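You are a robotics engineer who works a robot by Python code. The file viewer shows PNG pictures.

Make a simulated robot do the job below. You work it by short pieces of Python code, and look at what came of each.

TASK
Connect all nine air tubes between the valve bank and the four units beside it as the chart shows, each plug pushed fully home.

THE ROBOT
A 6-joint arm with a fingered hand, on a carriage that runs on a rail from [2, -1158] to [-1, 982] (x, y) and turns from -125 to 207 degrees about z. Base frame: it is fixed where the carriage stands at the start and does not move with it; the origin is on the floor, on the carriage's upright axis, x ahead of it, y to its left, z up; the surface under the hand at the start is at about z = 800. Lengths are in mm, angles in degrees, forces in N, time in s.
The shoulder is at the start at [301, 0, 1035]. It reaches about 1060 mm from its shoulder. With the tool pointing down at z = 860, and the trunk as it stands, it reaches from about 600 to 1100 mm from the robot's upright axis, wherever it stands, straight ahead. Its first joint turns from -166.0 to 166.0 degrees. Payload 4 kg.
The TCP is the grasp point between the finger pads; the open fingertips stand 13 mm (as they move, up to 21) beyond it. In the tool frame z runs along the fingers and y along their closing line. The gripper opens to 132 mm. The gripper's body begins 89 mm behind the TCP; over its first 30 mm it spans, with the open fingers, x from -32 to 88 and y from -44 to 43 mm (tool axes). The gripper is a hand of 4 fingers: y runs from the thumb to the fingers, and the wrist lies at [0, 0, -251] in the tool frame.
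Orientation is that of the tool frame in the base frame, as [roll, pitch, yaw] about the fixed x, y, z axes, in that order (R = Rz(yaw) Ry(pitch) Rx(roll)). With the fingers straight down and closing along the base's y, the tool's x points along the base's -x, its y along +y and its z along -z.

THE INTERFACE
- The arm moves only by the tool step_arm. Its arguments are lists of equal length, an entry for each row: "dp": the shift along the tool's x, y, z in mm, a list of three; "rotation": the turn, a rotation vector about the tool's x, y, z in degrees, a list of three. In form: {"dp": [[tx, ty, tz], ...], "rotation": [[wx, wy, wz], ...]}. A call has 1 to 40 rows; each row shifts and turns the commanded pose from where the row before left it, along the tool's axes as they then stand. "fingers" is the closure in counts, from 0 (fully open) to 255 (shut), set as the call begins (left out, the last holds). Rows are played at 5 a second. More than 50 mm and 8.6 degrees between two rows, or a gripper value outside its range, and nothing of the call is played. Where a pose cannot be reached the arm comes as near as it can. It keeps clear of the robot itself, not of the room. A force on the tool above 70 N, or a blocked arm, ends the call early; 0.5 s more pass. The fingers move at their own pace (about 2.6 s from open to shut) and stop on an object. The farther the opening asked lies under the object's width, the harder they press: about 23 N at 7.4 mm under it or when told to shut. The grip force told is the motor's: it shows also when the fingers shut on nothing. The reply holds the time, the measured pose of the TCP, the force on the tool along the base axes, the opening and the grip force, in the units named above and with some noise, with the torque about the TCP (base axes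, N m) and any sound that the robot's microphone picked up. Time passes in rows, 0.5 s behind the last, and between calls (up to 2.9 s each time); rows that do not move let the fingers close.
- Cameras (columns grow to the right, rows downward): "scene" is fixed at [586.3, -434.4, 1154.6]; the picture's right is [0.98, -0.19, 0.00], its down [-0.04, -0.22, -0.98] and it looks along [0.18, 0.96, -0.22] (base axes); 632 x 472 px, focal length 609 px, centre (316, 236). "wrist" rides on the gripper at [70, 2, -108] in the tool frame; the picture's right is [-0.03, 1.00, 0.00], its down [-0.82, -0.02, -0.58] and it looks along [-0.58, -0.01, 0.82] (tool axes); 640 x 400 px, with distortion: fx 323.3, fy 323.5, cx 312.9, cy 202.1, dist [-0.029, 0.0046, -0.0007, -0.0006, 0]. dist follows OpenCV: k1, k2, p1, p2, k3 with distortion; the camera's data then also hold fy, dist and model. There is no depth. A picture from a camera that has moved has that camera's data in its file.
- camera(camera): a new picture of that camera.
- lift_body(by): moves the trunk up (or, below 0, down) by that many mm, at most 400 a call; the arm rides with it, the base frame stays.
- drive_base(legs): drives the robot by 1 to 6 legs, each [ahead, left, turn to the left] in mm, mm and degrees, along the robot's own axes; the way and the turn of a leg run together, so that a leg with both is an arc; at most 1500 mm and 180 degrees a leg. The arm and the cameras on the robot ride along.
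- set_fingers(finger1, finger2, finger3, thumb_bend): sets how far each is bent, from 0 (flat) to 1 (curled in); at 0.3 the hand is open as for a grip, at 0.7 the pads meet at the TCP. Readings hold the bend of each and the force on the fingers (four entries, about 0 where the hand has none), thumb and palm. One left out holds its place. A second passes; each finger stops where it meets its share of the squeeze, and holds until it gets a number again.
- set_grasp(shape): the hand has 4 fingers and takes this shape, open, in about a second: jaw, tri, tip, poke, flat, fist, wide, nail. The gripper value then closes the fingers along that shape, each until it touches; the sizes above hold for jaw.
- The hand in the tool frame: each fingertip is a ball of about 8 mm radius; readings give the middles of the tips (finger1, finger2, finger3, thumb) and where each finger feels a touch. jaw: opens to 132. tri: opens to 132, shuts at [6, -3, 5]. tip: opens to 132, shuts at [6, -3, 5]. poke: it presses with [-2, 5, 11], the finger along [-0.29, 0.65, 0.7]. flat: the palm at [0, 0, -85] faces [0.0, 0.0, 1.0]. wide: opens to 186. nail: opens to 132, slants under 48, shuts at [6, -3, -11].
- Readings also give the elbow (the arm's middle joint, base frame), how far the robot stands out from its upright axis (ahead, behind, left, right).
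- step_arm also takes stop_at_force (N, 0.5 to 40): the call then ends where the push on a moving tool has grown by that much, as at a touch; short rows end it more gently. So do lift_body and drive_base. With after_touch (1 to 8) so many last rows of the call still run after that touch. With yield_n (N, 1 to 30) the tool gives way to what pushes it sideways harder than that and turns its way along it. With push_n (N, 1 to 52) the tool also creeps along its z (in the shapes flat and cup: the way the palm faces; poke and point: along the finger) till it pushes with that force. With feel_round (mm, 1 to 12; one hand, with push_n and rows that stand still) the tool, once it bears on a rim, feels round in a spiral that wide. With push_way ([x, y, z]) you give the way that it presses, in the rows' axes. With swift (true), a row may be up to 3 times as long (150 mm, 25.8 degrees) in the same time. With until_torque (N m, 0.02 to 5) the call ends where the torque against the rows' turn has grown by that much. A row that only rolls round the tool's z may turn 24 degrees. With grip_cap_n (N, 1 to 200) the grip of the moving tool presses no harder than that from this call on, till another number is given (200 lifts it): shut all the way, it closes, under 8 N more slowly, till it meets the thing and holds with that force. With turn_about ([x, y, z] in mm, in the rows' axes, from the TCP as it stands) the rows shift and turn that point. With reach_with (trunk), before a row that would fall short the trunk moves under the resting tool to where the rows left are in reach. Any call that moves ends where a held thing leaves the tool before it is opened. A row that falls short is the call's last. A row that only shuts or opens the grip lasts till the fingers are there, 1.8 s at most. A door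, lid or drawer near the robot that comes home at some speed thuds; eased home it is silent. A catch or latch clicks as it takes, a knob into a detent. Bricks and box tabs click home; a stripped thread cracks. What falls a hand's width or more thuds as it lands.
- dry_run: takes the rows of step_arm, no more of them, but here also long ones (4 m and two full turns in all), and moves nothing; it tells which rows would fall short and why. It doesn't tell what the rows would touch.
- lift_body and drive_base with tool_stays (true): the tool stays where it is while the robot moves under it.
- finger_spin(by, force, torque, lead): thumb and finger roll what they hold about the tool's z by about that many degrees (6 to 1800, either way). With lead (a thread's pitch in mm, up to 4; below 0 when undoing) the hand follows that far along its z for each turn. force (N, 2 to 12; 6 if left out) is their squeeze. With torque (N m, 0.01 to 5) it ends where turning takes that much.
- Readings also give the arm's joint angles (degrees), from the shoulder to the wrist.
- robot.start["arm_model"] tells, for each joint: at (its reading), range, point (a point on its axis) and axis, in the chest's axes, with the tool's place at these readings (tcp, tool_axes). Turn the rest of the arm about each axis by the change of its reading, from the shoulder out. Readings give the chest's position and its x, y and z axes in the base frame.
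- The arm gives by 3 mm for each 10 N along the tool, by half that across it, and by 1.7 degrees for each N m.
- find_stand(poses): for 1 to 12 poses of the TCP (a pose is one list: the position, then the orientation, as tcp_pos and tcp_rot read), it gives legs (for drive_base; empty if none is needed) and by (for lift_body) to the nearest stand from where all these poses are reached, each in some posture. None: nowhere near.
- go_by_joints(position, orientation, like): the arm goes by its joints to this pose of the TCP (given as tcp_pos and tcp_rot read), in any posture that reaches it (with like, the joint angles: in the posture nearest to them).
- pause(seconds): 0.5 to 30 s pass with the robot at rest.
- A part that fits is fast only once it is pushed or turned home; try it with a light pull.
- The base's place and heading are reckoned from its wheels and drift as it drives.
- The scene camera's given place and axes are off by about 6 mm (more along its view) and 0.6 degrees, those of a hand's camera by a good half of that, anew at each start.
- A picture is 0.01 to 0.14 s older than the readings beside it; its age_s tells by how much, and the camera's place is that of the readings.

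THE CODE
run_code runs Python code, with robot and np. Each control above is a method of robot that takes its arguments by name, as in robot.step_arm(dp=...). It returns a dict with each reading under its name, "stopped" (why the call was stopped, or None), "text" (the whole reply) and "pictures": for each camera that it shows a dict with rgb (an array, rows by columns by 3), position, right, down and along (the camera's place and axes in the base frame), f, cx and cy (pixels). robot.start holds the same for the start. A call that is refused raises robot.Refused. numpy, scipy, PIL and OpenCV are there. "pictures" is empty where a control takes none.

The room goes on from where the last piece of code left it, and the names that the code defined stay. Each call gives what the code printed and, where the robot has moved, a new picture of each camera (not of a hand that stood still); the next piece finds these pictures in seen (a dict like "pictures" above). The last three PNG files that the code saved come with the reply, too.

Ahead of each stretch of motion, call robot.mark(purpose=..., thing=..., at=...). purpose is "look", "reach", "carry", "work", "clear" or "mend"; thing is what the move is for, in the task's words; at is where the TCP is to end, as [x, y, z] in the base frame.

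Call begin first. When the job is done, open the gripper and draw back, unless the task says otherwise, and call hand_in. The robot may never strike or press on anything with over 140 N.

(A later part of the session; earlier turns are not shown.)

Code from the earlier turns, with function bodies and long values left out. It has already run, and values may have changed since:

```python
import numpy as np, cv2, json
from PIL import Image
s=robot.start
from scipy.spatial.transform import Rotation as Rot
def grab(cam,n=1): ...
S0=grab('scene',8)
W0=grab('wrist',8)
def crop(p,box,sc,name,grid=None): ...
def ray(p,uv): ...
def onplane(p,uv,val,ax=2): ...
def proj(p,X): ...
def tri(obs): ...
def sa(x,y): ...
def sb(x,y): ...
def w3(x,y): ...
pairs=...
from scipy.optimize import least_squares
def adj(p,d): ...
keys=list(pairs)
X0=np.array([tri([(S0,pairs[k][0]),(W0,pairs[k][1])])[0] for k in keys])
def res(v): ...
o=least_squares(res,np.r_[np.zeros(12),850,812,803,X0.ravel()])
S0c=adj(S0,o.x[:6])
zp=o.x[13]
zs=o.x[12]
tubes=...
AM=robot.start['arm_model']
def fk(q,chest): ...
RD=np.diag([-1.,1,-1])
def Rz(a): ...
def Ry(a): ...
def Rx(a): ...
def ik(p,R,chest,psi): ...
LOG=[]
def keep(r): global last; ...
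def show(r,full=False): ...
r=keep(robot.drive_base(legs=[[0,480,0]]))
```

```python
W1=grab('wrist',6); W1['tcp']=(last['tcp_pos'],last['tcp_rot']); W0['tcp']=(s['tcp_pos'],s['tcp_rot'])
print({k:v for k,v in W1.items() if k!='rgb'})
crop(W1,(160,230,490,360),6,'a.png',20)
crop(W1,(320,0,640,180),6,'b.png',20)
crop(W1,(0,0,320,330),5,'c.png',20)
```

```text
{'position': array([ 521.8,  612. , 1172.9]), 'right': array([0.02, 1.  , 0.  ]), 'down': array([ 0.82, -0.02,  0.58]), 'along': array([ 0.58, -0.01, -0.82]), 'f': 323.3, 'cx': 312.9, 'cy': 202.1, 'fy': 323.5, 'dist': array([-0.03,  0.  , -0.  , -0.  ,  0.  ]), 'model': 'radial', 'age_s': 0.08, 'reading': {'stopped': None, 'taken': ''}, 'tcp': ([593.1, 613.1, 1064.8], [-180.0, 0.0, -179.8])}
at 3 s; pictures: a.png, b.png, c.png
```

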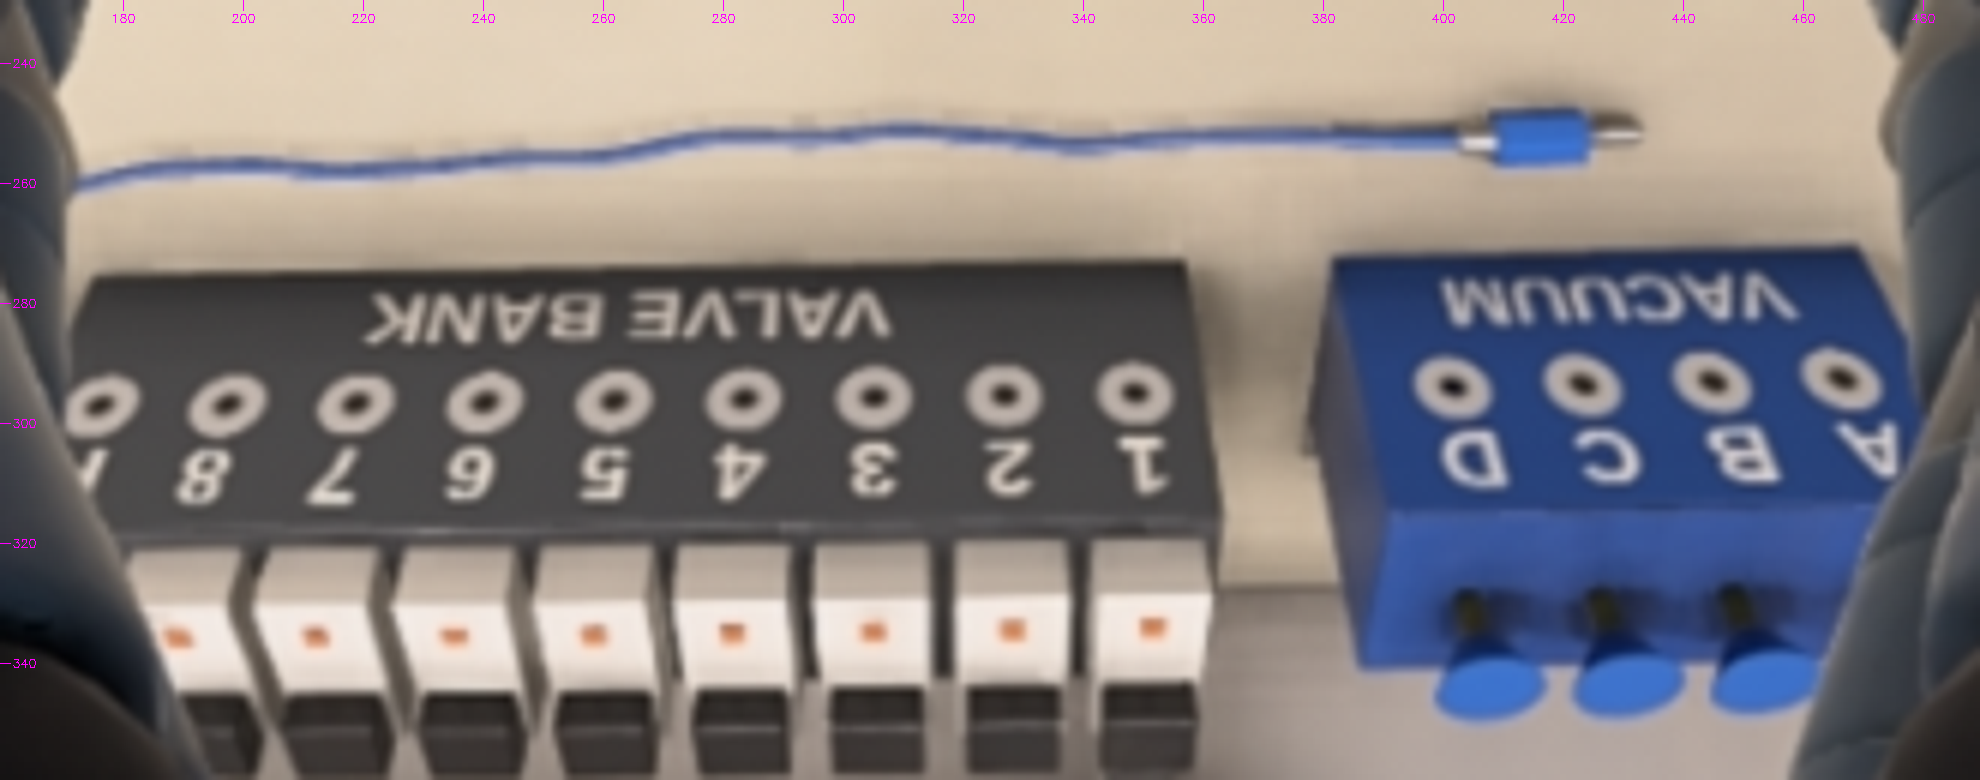

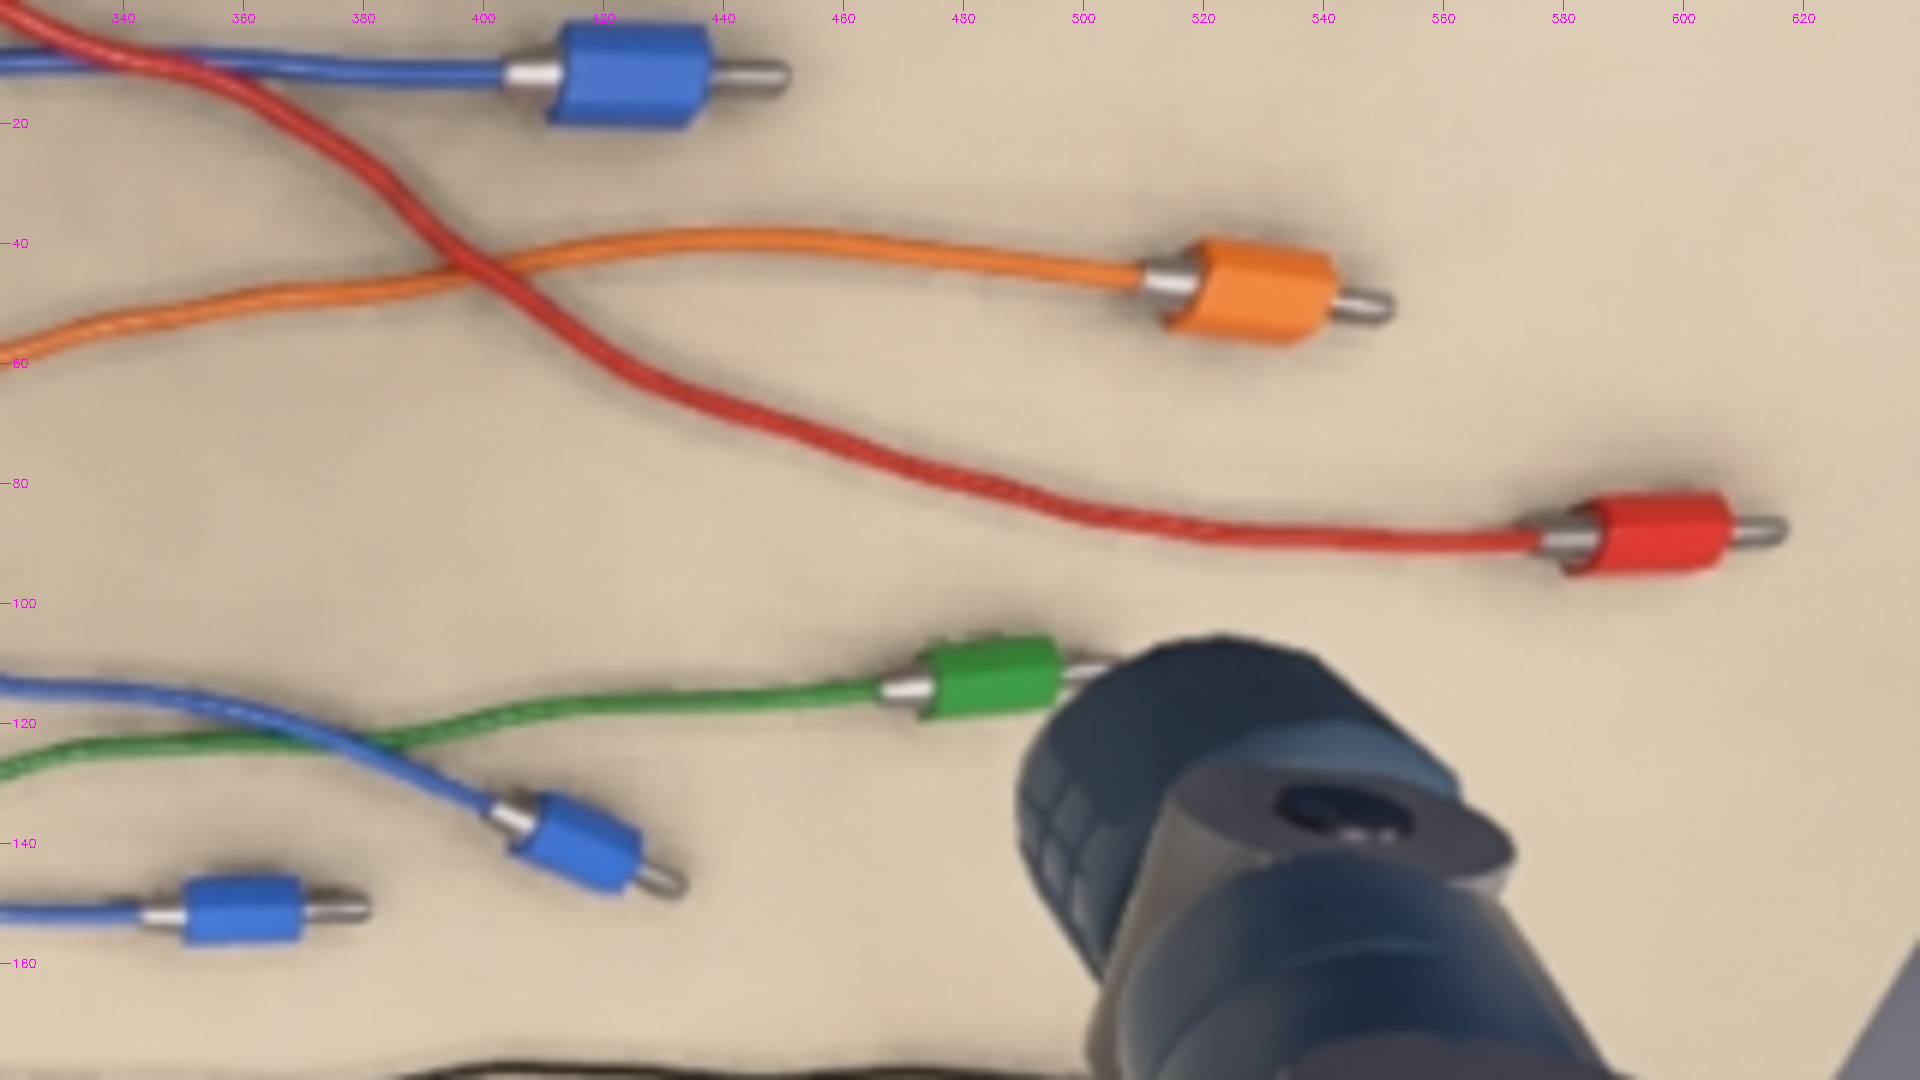

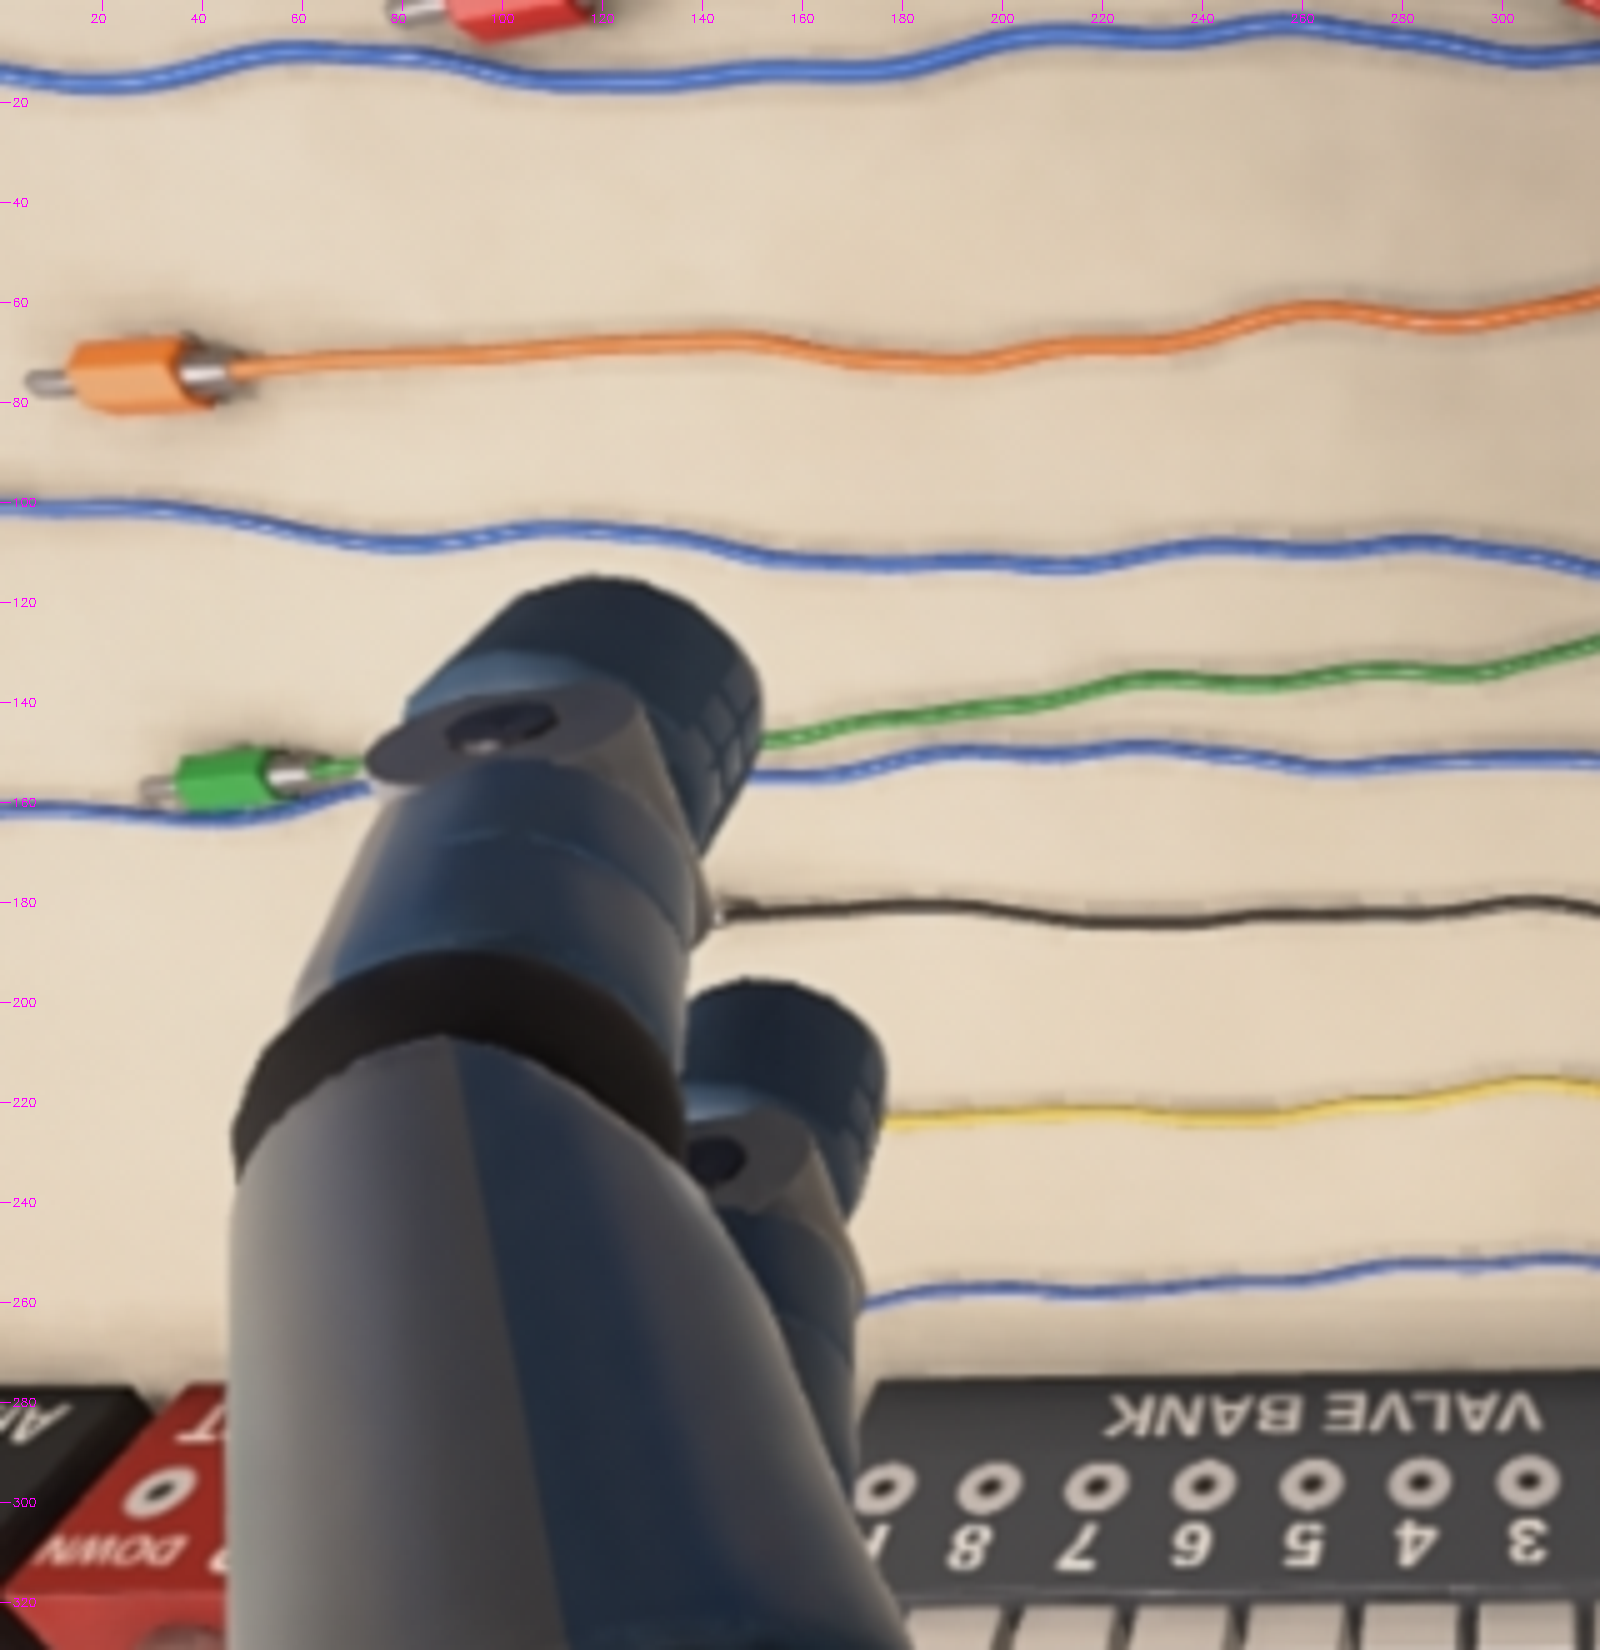

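```python
np.set_printoptions(precision=4,suppress=True,linewidth=160)
for p in [last['pictures'].get('wrist'),seen['wrist'],W1,W0]+[robot.camera(camera='wrist')['pictures']['wrist'] for i in range(3)]:
    if p: print(p['position'],p['right'],p['down'],p['along'])
print(last['pictures'].keys())
np.set_printoptions(precision=2,suppress=True,linewidth=160)
print([m for m in dir(robot) if not m.startswith('_')])
```

```text
[ 521.8  612.  1172.9] [0.0215 0.9998 0.0001] [ 0.8159 -0.0177  0.5779] [ 0.5778 -0.0125 -0.8161]
[ 521.8  612.  1172.9] [0.0215 0.9998 0.0001] [ 0.8159 -0.0177  0.5779] [ 0.5778 -0.0125 -0.8161]
[ 523.   135.3 1173.3] [ 0.0247  0.9997 -0.0005] [ 0.8159 -0.0198  0.5777] [ 0.5775 -0.0147 -0.8162]
[ 521.8  612.  1172.9] [0.0215 0.9998 0.0001] [ 0.8159 -0.0177  0.5779] [ 0.5778 -0.0125 -0.8161]
[ 521.8  612.  1172.9] [0.0215 0.9998 0.0001] [ 0.8159 -0.0177  0.5779] [ 0.5778 -0.0125 -0.8161]
[ 521.8  612.  1172.9] [0.0215 0.9998 0.0001] [ 0.8159 -0.0177  0.5779] [ 0.5778 -0.0125 -0.8161]
dict_keys([])
['Refused', 'start']
at 3 s; pictures: none, as the robot has not moved
```

```python
r=keep(robot.pause(seconds=0.5)); print(r['text'])
p=robot.camera(camera='wrist')['pictures']['wrist'];print(p['position'])
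```

```text
time: 3.5
tcp_pos: [593.0, 613.5, 1064.8]
tcp_rot: [-180.0, 0.0, -179.8]
force: [-0.6, 0.0, -0.8]
mean force: [0.24, -0.12, -0.22]
moment: [0.01, -0.01, -0.01]
gripper_width: 131.9
gripper_force: 0.1
shape: jaw
bend: [0.3, 0.3, 0.3, 0.3]
finger forces: [0.0, 0.0, 0.0, 0.1, 0.1, 0.0]
fingertips: [[17.3, 73.9, 5.1], [-18.1, 74.2, 4.8], [-17.4, -73.4, 4.6], [18.3, -73.9, 5.3]]
joint angles: [-24.5, -9.2, 0.0, 127.6, 0.0, 61.7, -65.5]
elbow: [272.0, 466.1, 1461.7]
trunk travel left (down, up): [-350.0, 278.0]
robot x, y, heading: [-1.6, 477.4, 0.1]
stands out: [651.0, 300.0, 735.0, 1865.0]
chest position: [299.7, 478.7, 1035.4]
chest axes: [[1.0, 0.0038, 0.0], [-0.0038, 1.0, 0.0], [0.0, 0.0, 1.0]]
[ 521.7  612.4 1172.9]
at 3 s; pictures: scene, wrist
```

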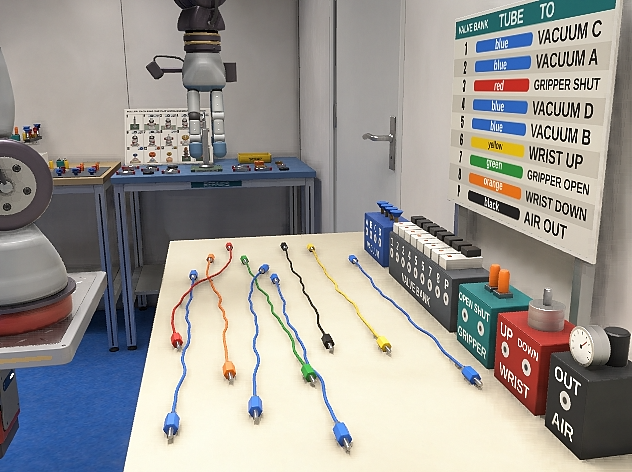

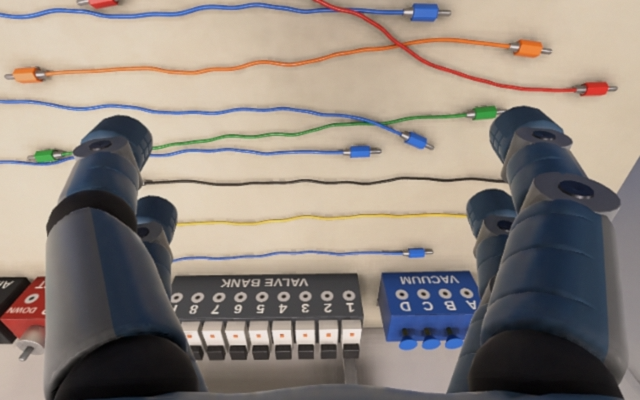

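```python
def pose(r): return np.array(r['tcp_pos'],float),Rot.from_euler('xyz',r['tcp_rot'],degrees=True).as_matrix()
p0,R0=pose(robot.start)
HEp=R0.T@(W0['position']-p0); HER=R0.T@np.stack([W0['right'],W0['down'],W0['along']],1)
U,_,Vt=np.linalg.svd(HER);HER=U@Vt
print(HEp,HER)
def wcam(P,R,he=None,base=None):
    he=HE if he is None else he
    q=dict(base or {k:W0[k] for k in('f','fy','cx','cy','dist')})
    M=R@Rot.from_rotvec(np.radians(he[3:6])).as_matrix()@HER
    q['position']=P+R@(HEp+he[:3]);q['right'],q['down'],q['along']=M.T
    return q
HE=np.zeros(6)
def rectify(p,O,U,V,nu,nv,step):
    u=(np.arange(nu)-(nu-1)/2)*step;v=(np.arange(nv)-(nv-1)/2)*step
    G=O+u[None,:,None]*np.array(U)+v[:,None,None]*np.array(V)
    uv=proj(p,G.reshape(-1,3)).reshape(nv,nu,2).astype(np.float32)
    return cv2.remap(p['rgb'],uv[...,0],uv[...,1],cv2.INTER_CUBIC)
def ring(p,X,rad=7,ro=10.,ri=3.3):
    st=.25;n=int(2*(ro+2.5+rad)/st)|1
    im=rectify(p,np.array(X,float),[0,-1,0],[0,0,-1],n,n,st).astype(np.float32).min(2)
    m=int(2*(ro+2.5)/st)|1;g=(np.arange(m)-(m-1)/2)*st;rr=np.hypot(g[None],g[:,None])
    T=((rr<ro)&(rr>ri)).astype(np.float32);T=cv2.GaussianBlur(T,(0,0),3);mask=(rr<ro+2.5).astype(np.float32)
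    c=cv2.matchTemplate(im,T,cv2.TM_CCOEFF_NORMED,mask=mask)
    j,i=np.unravel_index(np.nanargmax(c),c.shape);sc=c[j,i]
    def sub(a,b,c_): return 0.5*(a-c_)/(a-2*b+c_)
    di=sub(*c[j,i-1:i+2]) if 0<i<c.shape[1]-1 else 0;dj=sub(*c[j-1:j+2,i]) if 0<j<c.shape[0]-1 else 0
    Y=np.array(X,float)+np.array([0,-(i+di-(c.shape[1]-1)/2)*st,-(j+dj-(c.shape[0]-1)/2)*st])
    return proj(p,Y),Y,float(sc)
SOCK={'OUT':74.2,'DOWN':151.9,'UP':202,'SHUT':270.2,'OPEN':320.4,'P':389.4,'8':423.4,'7':457.4,'6':491.4,'5':525.4,'4':559.4,'3':593.4,'2':627.4,'1':661.4,'D':744.4,'C':778.4,'B':812.4,'A':846.4}
SOCK={k:np.array([935.5,y,845.2]) for k,y in SOCK.items()}
W1=grab('wrist',6);W1['PR']=pose(last);W0['PR']=pose(robot.start)
W1c=wcam(*W1['PR'],base=W1);W0c=wcam(*W0['PR'],base=W0)
for k,X in SOCK.items():
    out=[]
    for p in (W0c,W1c,S0c):
        uv=proj(p,X)
        if 8<uv[0]<625 and 8<uv[1]<p['rgb'].shape[0]-8:
            a,b,c=ring(p,X,rad=9);out.append((b[1:].round(1).tolist(),round(c,2)))
        else: out.append(None)
    print(k,out)
Image.fromarray(rectify(W1c,np.array([935.5,620,845.]),[0,-1,0],[0,0,-1],1800,360,.3)).save('a.png')
```

```text
[  70.5     1.89 -108.5 ] [[-0.02 -0.82 -0.58]
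 [ 1.   -0.02 -0.02]
 [ 0.   -0.58  0.82]]
OUT [([74.4, 844.4], 0.99), None, ([74.2, 845.0], 0.93)]
DOWN [([151.8, 844.2], 0.98), ([149.9, 846.2], 0.97), ([151.6, 845.1], 0.95)]
UP [([202.0, 844.1], 0.98), ([193.0, 854.2], 0.11), ([201.7, 845.2], 0.95)]
SHUT [([270.3, 843.9], 0.98), ([271.3, 854.2], 0.24), ([270.0, 845.2], 0.95)]
OPEN [([320.5, 843.8], 0.98), ([311.4, 852.7], 0.32), ([320.2, 845.3], 0.95)]
P [([388.8, 844.1], 0.41), ([388.4, 845.2], 0.94), ([389.5, 845.4], 0.93)]
8 [([420.2, 837.1], 0.34), ([422.4, 845.2], 0.97), ([423.5, 845.3], 0.92)]
7 [([460.1, 854.2], 0.27), ([456.5, 845.0], 0.96), ([457.5, 845.4], 0.93)]
6 [([491.4, 836.2], 0.11), ([490.7, 844.8], 0.97), ([491.7, 845.5], 0.91)]
5 [([529.7, 854.2], 0.24), ([524.8, 844.6], 0.97), ([525.7, 845.6], 0.92)]
4 [([558.9, 848.2], 0.12), ([559.0, 844.5], 0.97), ([560.1, 845.5], 0.84)]
3 [([600.2, 852.0], 0.33), ([593.2, 844.3], 0.97), ([594.4, 845.6], 0.81)]
2 [None, ([627.3, 844.2], 0.97), ([627.2, 845.7], 0.86)]
1 [None, ([661.6, 844.1], 0.97), ([663.3, 845.5], 0.84)]
D [None, ([744.9, 843.8], 0.98), ([745.5, 845.8], 0.75)]
C [None, ([779.0, 843.6], 0.98), ([779.2, 845.6], 0.77)]
B [None, ([813.1, 843.5], 0.98), ([813.4, 845.8], 0.69)]
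A [None, ([847.3, 843.4], 0.97), ([847.4, 846.2], 0.64)]
at 3 s; pictures: a.png
```

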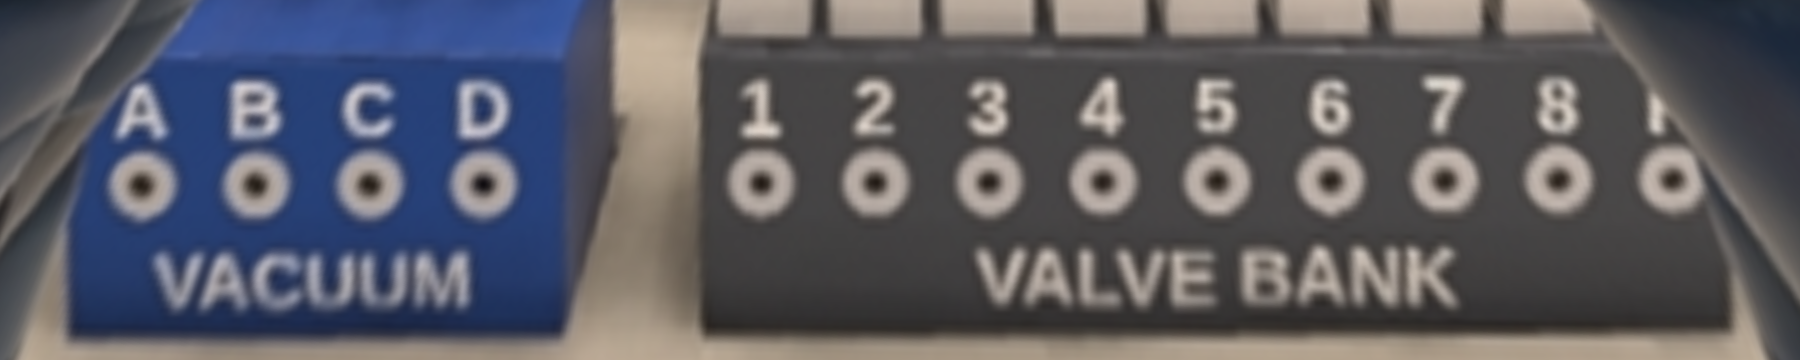

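```python
from scipy.optimize import minimize
from scipy.ndimage import map_coordinates
PL=dict(L=26.,R=8.3)
def plug_axes(yaw,pitch=0,roll=0): return Rz(yaw)@Ry(-pitch)@Rx(roll)
def hexpts(C,A,L=None,R=None):
    L=L or PL['L'];R=R or PL['R']
    a=np.radians(np.arange(6)*60);P=np.array([[s*L/2,R*np.cos(t),R*np.sin(t)] for s in(-1,1) for t in a])
    return np.array(C)+P@A.T
def colmask(rgb,col):
    f=rgb.astype(np.float32);r,g,b=f[...,0],f[...,1],f[...,2];s=r+g+b+30
    if col=='blue': m=((b-r)/s+0.05)/0.38
    elif col=='red': m=((r-g)/s-0.03)/0.45
    elif col=='orange': m=((r-b)/s-0.07)/0.36
    elif col=='green': m=((g-r)/s+0.03)/0.30
    elif col=='yellow': m=((g-b)/s-0.05)/0.29
    elif col=='black': m=(np.percentile(s,80)-s)/(np.percentile(s,80)-170)
    return np.clip(m,0,1)
def sil(uv,box,soft=0.6):
    x0,y0,x1,y1=box
    h=cv2.convexHull(uv.astype(np.float32),returnPoints=False)[:,0];H=uv[h];c=H.mean(0)
    X,Y=np.meshgrid(np.arange(x0,x1),np.arange(y0,y1));d=np.full(X.shape,1e9)
    for i in range(len(H)):
        a,b=H[i],H[(i+1)%len(H)];n=np.array([-(b-a)[1],(b-a)[0]]);n/=np.linalg.norm(n)+1e-9
        if n@(c-a)<0:n=-n
        d=np.minimum(d,(X-a[0])*n[0]+(Y-a[1])*n[1])
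    return 1/(1+np.exp(-np.clip(d/soft,-30,30)))
def fitplug(p,col,C,yaw,size=False,pad=8):
    C=np.array(C,float)
    for it in range(2):
        uv=proj(p,hexpts(C,plug_axes(yaw)));H,W=p['rgb'].shape[:2]
        box=(max(0,int(uv[:,0].min()-pad)),max(0,int(uv[:,1].min()-pad)),min(W,int(uv[:,0].max()+pad)),min(H,int(uv[:,1].max()+pad)))
        M=colmask(p['rgb'][box[1]:box[3],box[0]:box[2]],col)
        def r(v,soft):
            u=proj(p,hexpts([v[0],v[1],C[2]],plug_axes(v[2]),*(v[3:] if size else ())))
            return (sil(u,box,soft)-M).ravel()
        v=np.r_[C[:2],yaw,[PL['L'],PL['R']] if size else []]
        for soft in((2,.5) if it==0 else(.5,)): o=least_squares(r,v,args=(soft,),diff_step=None,loss='soft_l1',f_scale=.3,x_scale=1);v=o.x
        C=np.array([v[0],v[1],C[2]]);yaw=v[2]
    return C,yaw,v[3:]
def wire(p,C,A,pin=15):
    P=hexpts(C,A);uv=proj(p,P);E=[(uv[i],uv[i+6]) for i in range(6)]+[(uv[i+k],uv[(i+1)%6+k]) for i in range(6) for k in(0,6)]
    a=proj(p,np.array([C+A[:,0]*PL['L']/2,C+A[:,0]*(PL['L']/2+pin),C-A[:,0]*PL['L']/2,C-A[:,0]*(PL['L']/2+10)]))
    return E+[(a[0],a[1]),(a[2],a[3])]
def overlay(p,segs,cen,half,sc,name=None):
    H,W=p['rgb'].shape[:2];x0=int(np.clip(cen[0]-half,0,W-2*half));y0=int(np.clip(cen[1]-half,0,H-2*half))
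    c=crop(p,(x0,y0,x0+2*half,y0+2*half),sc,None,10 if half<50 else 20)
    for a,b in segs:
        f=lambda u:(int(((u[0]-x0+.5)*sc-.5)*16),int(((u[1]-y0+.5)*sc-.5)*16))
        cv2.line(c,f(a),f(b),(255,255,255),1,cv2.LINE_AA,4)
    if name: Image.fromarray(c).save(name)
    return c
ZP=804.5
ims=[]
for p,col,uv,yaw in [(W0c,'orange',w3(1393,189),-90),(W0c,'blue',w3(1114,265),-90),(W1c,'blue',(425,12),90),(W1c,'orange',(528,48),85),(W1c,'blue',(416,252),90),(W0c,'blue',w3(1122,784),-90)]:
    C,y,sz=fitplug(p,col,onplane(p,uv,ZP),yaw,True);print(col,C,y,sz)
    ims.append(overlay(p,wire(p,C,plug_axes(y)),proj(p,C),35,8))
Image.fromarray(np.vstack([np.hstack(ims[:3]),np.hstack(ims[3:])])).save('a.png')
```

```text
orange [603.47 295.55 804.5 ] -88.67946451980957 [21.2   7.56]
blue [628.72 197.51 804.5 ] -94.04295592081964 [22.43  7.09]
blue [554.28 724.83 804.5 ] 88.15509075315758 [21.37  7.27]
orange [588.94 841.77 804.5 ] 82.32448671169917 [18.01  7.62]
blue [884.12 769.64 804.5 ] 92.61960319036959 [21.37  7.07]
blue [901.98 222.76 804.5 ] -90.03301386945792 [22.77  7.15]
at 3 s; pictures: a.png
```

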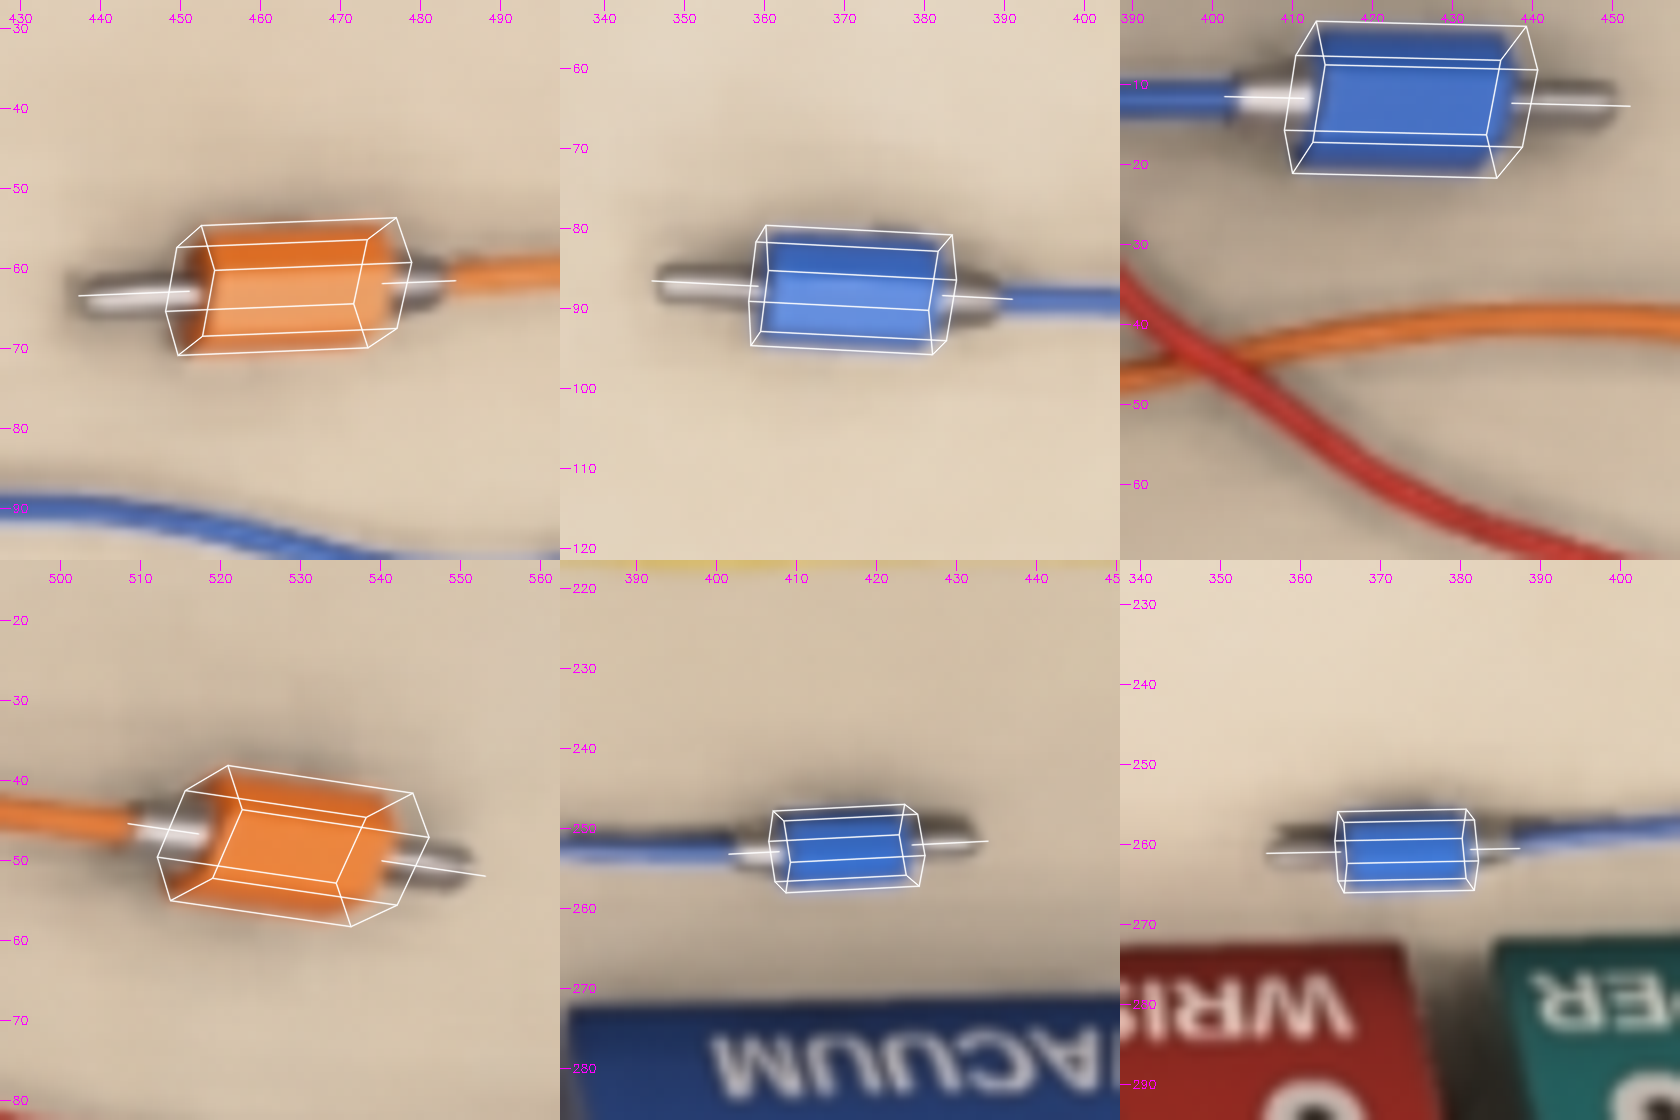

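```python
from scipy.spatial.transform import Slerp
PL.update(L=24.,R=7.5)
CMD=pose(last); CMD=(CMD[0],Rz(0.2)@RD)
def rows_from(poses,start=None):
    P,R=start or CMD;dp=[];ro=[]
    for p,r in poses:
        dp.append((R.T@(p-P)).tolist());ro.append(np.degrees(Rot.from_matrix(R.T@r).as_rotvec()).tolist());P,R=p,r
    return dp,ro
def path(wps,v=40.,w=7.5,acc=14.,nmin=1,smooth=2):
    # wps: list of (pos,R); corners are rounded, speed eased at both ends
    W=[CMD]+[(np.array(p,float),R) for p,R in wps]
    L=[max(np.linalg.norm(b[0]-a[0]),np.degrees(Rot.from_matrix(a[1].T@b[1]).magnitude())*v/w,1e-6) for a,b in zip(W,W[1:])]
    S=np.r_[0,np.cumsum(L)];T=S[-1];n=max(nmin,1)
    while True:
        k=np.arange(n)+.5;sp=np.minimum(v,acc*np.minimum(k+.3,n-k+.3))
        if sp.sum()>=T:break
        n+=1
    ss=np.cumsum(sp)/sp.sum()*T;ss[-1]=T;ss=np.minimum(ss,T)
    sl=Slerp(S,Rot.from_matrix([x[1] for x in W]));Pw=np.array([x[0] for x in W])
    out=[]
    for x in ss:
        h=min(smooth*10,x,T-x);xs=np.linspace(x-h,x+h,9)
        out.append((np.array([np.interp(xs,S,Pw[:,i]).mean() for i in range(3)]),sl([x]).as_matrix()[0]))
    return out
def play(poses,full=False,hold=0,**kw):
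    global CMD
    poses=list(poses)+[poses[-1]]*hold
    dp,ro=rows_from(poses)
    r=keep(robot.step_arm(dp=dp,rotation=ro,**kw))
    P,R=pose(r)
    if r['stopped'] or 'push_n' in kw or 'yield_n' in kw: CMD=(P,poses[-1][1] if Rot.from_matrix(poses[-1][1].T@R).magnitude()<.02 else R)
    else: CMD=poses[-1]
    LOG.append(r);show(r,full);print('    rows',len(poses),'err',P-poses[-1][0],np.degrees(Rot.from_matrix(R@poses[-1][1].T).as_rotvec()))
    return r
def look(n=4):
    p=grab('wrist',n);p['PR']=pose(last);p['rep']={k:p[k] for k in('position','right','down','along')};p['tips']=np.array(last['fingertips'])
    return wcam(*p['PR'],base=p)
tgt=np.array([866,745,925.])
robot.mark(purpose='reach',thing='far plug of the first blue tube',at=tgt.tolist())
r=play(path([(tgt,Rz(91)@RD)]),True,fingers=200)
W2=look();print(W2['position'],W2['rep']['position'])
S2=grab('scene',4)
crop(S2,(280,120,440,290),8,'a.png',20)
crop(W2,(0,0,640,400),2.5,'b.png',20)
```

```text
t 6.8 pos [865.9, 743.5, 924.5] rot [179.9, -0.1, -89.0] F [0.2, 0.0, 0.5] w 27.8 gf 0.0 stop None
   bend [0.61, 0.61, 0.61, 0.62] ff [0.0, 0.0, 0.1, 0.0, 0.0, 0.0] tips [[18.8, 22.0, 5.5], [-18.2, 22.7, 4.6], [-17.8, -21.8, 5.1], [17.9, -21.8, 5.1]] q [-25.0, 37.3, 0.0, 85.8, -0.1, 57.0, -155.8] M [0.04, 0.01, 0.0]
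    rows 15 err [-0.1 -1.5 -0.5] [-0.1  0.1 -0. ]
[ 865.43  673.17 1033.12] [ 864.6  672.7 1034.4]
at 7 s; pictures: scene, wrist, a.png, b.png
```

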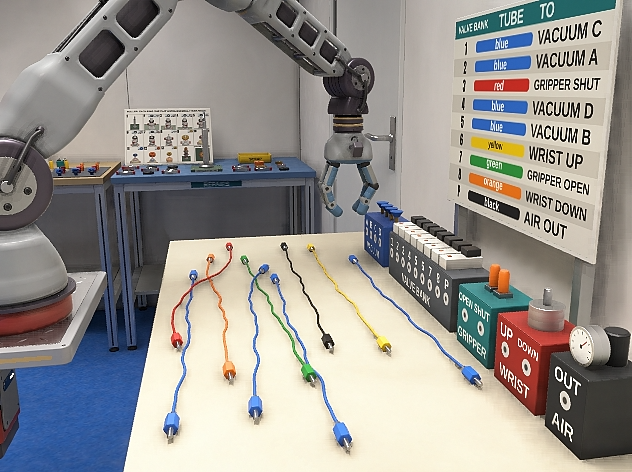

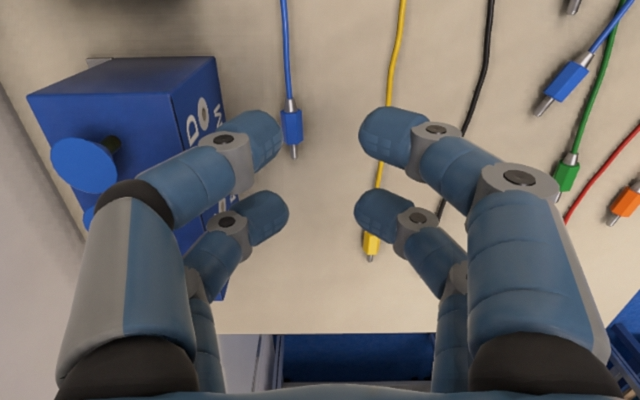

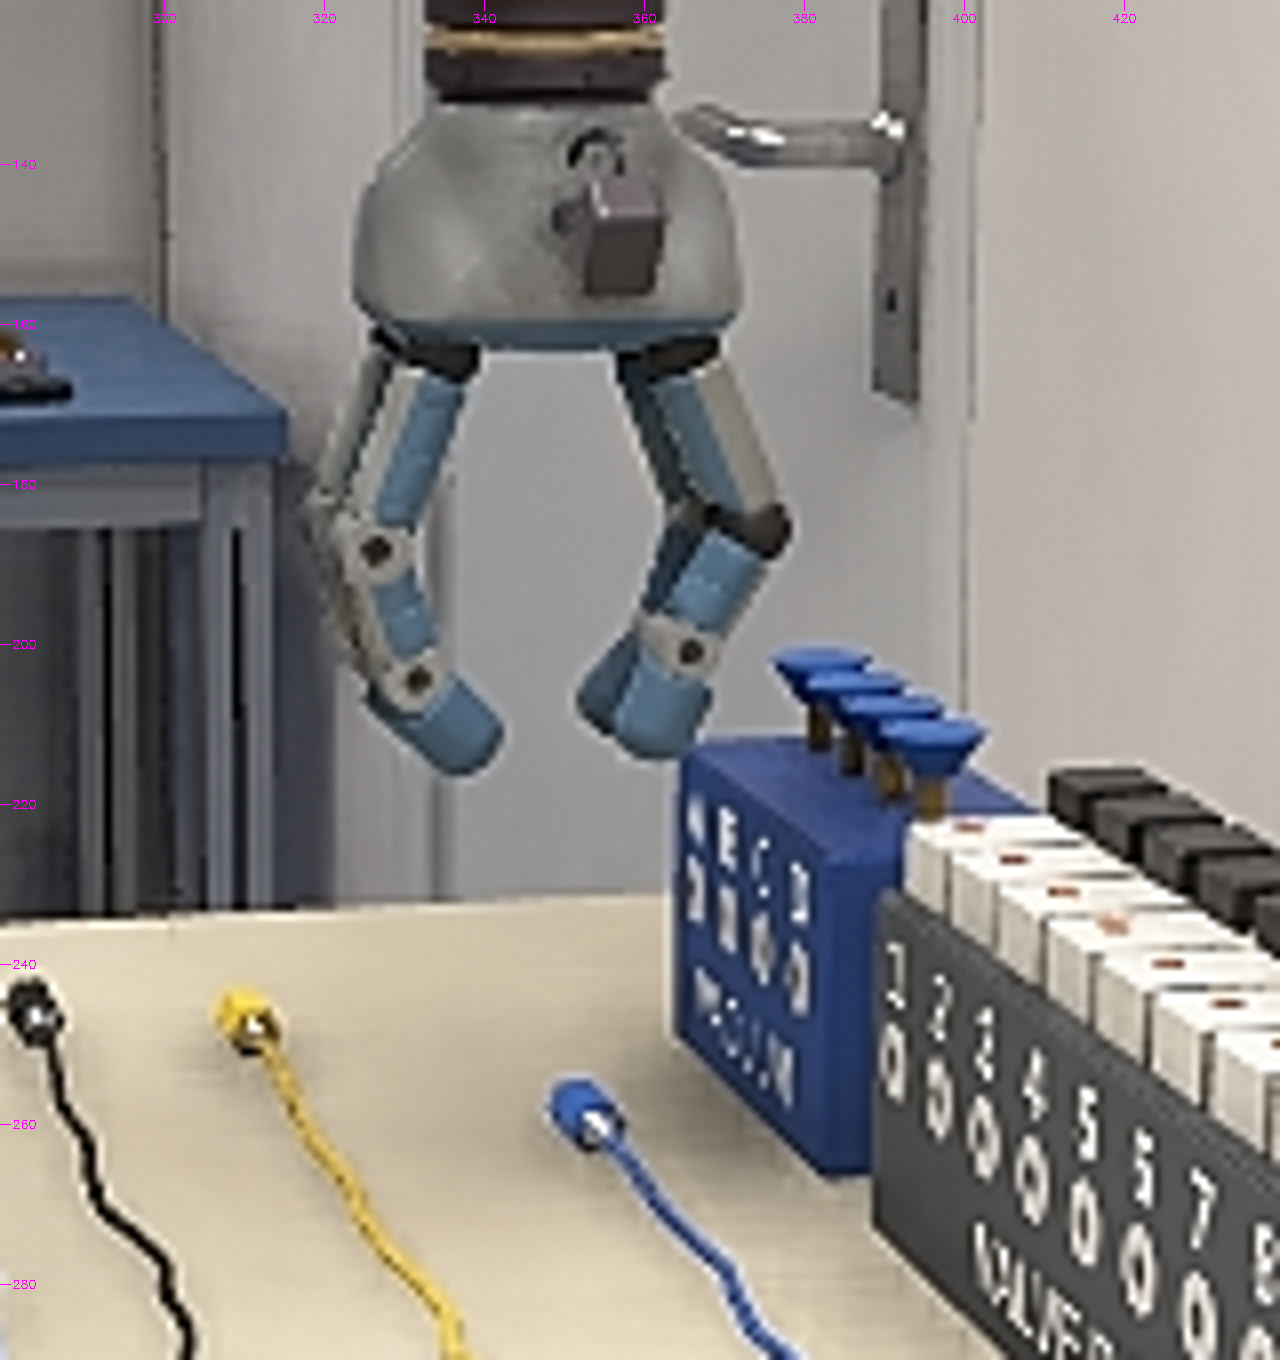

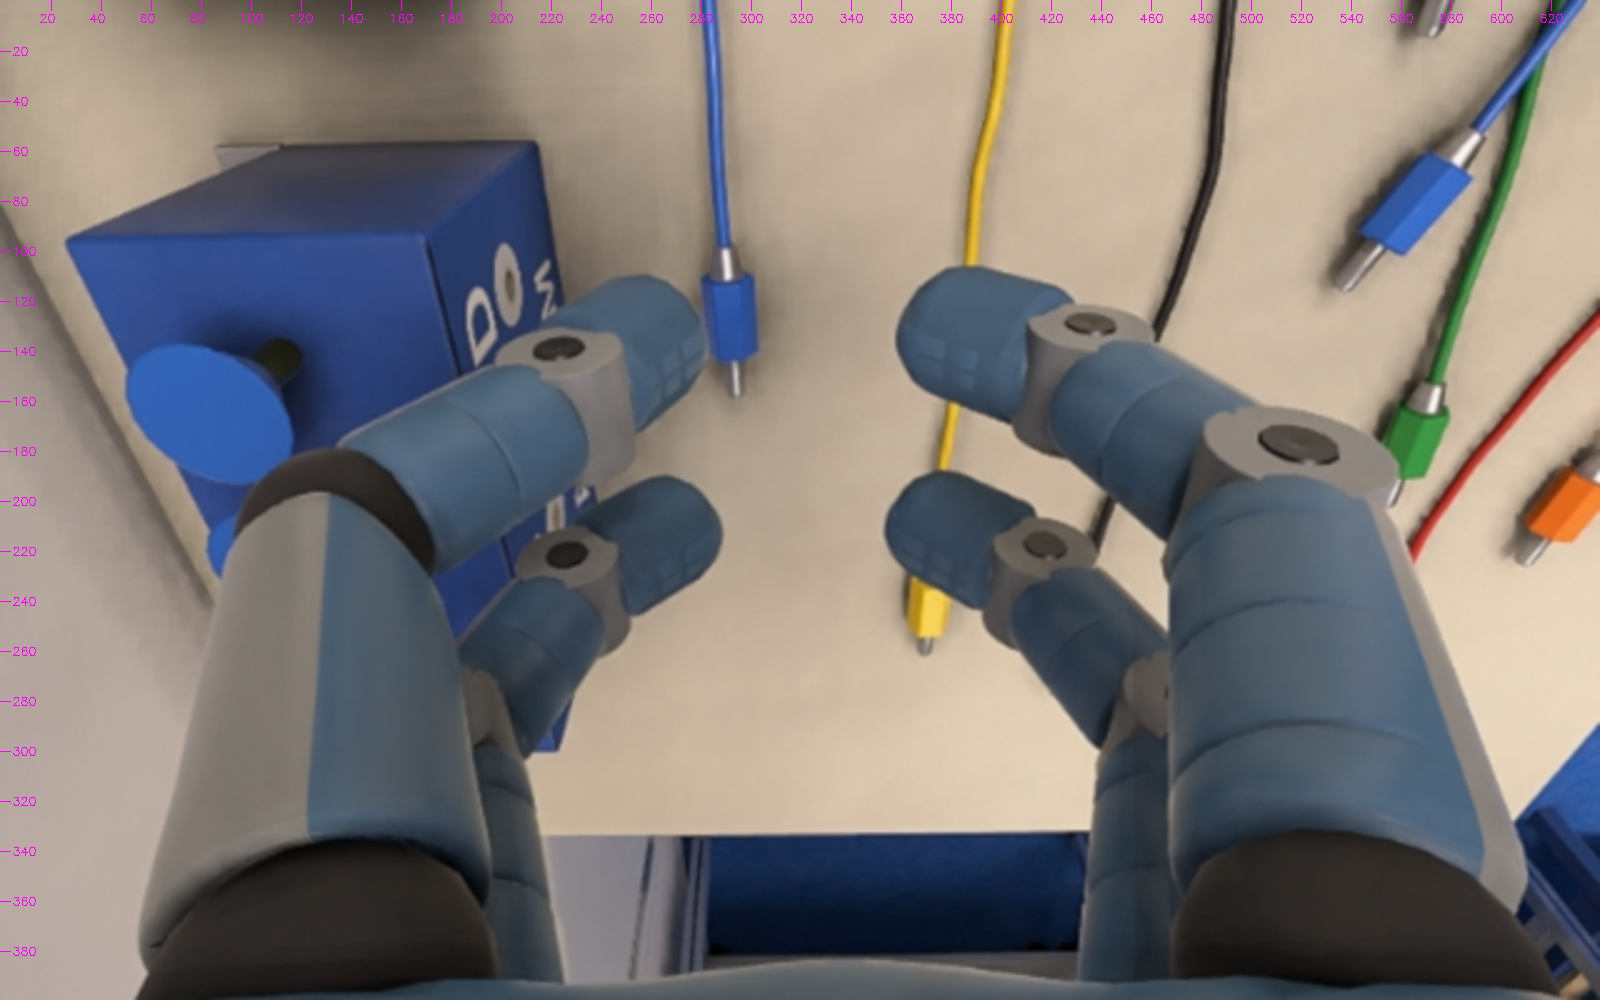

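```python
P,R=pose(last)
def tool(X): return R.T@(X-P)
def s8(x,y): return (280+x/8-.5,120+y/8-.5)
def w25(x,y): return (x/2.5-.5,y/2.5-.5)
S2c=adj(S2,np.array([-2.32,-0.19,-1.12,-0.72,0.2,0.33]))
for n,a,b in [('f1 PIP',s8(376,550),w25(1298,444)),('f1 DIP',s8(419,678),w25(1091,323)),('th DIP',s8(691,651),w25(559,348))]:
    X,e=tri([(S2c,a),(W2,b)]);print(n,tool(X),e)
def intool(p,uv,x):
    o,d=ray(p,uv);o=tool(o);d=R.T@d;return o+d*(x-o[0])/d[0]
for n,uv in [('th knuckle outer',s8(793,528)),('f1 knuckle outer',s8(337,545)),('f1 tip low',s8(460,775)),('th tip low',s8(657,758)),('f1 tip in',s8(504,735)),('th tip in',s8(615,720))]:
    print(n,intool(S2c,uv,18))
for n,uv in [('th knuckle outer',w25(236,520)),('f1 knuckle outer',w25(1398,480)),('f1 tip in',w25(896,340)),('th tip in',w25(705,335))]:
    print('w',n,intool(W2,uv,18))
for n,uv in [('f2 tip in',w25(885,530)),('f3 tip in',w25(722,535))]: print('w',n,intool(W2,uv,-18))
segs=[]
for t in W2['tips']:
    c=P+R@t;d=c-W2['position'];d/=np.linalg.norm(d);e1=np.cross(d,[0,0,1]);e1/=np.linalg.norm(e1);e2=np.cross(d,e1)
    uv=proj(W2,np.array([c+8*(np.cos(a)*e1+np.sin(a)*e2) for a in np.linspace(0,2*np.pi,25)]));segs+=list(zip(uv,uv[1:]))
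for col,uv,yaw in [('blue',w25(730,318),91),('blue',w25(1415,205),60),('green',w25(1417,440),91),('yellow',w25(928,607),91)]:
    C,y,_=fitplug(W2,col,onplane(W2,uv,ZP),yaw);print(col,C,y);segs+=wire(W2,C,plug_axes(y))
for col,uv,yaw in [('blue',(416,252),91),('blue',(416,140),60),('green',(485,112),91)]:
    C,y,_=fitplug(W1c,col,onplane(W1c,uv,ZP),yaw);print('W1',col,C,y)
overlay(W2,segs,(320,180),110,7,'a.png')
print(ring(W2,SOCK['D']))
```

```text
f1 PIP [ 30.1   49.75 -42.25] [0.4, 0.4]
f1 DIP [ 29.5   39.25 -10.4 ] [1.0, 1.0]
th DIP [ 28.93 -29.21 -13.86] [1.5, 1.5]
th knuckle outer [ 18.   -59.65 -42.22]
f1 knuckle outer [ 18.    56.52 -41.54]
f1 tip low [18.   25.11 17.13]
th tip low [ 18.   -25.59  14.85]
f1 tip in [18.   13.95  7.44]
th tip in [ 18.   -14.54   4.74]
w th knuckle outer [ 18.   -62.19 -34.99]
w f1 knuckle outer [ 18.    71.71 -31.38]
w f1 tip in [18.   18.07 10.51]
w th tip in [ 18.   -12.39  14.1 ]
w f2 tip in [-18.    17.85   8.6 ]
w f3 tip in [-18.   -11.71   8.  ]
blue [881.89 765.62 804.5 ] 91.63461188541152
blue [690.6  733.16 804.5 ] 64.83254864108574
green [656.99 809.28 804.5 ] 100.10427170935309
yellow [812.14 884.2  804.5 ] 99.53695714411526
W1 blue [884.17 769.48 804.5 ] 96.74721837576163
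W1 blue [692.64 738.12 804.5 ] 65.47477693489233
W1 green [658.47 813.54 804.5 ] 95.18020176561873
(array([201.32, 114.97]), array([935.5 , 743.85, 838.2 ]), 0.3118952512741089)
at 7 s; pictures: a.png
```

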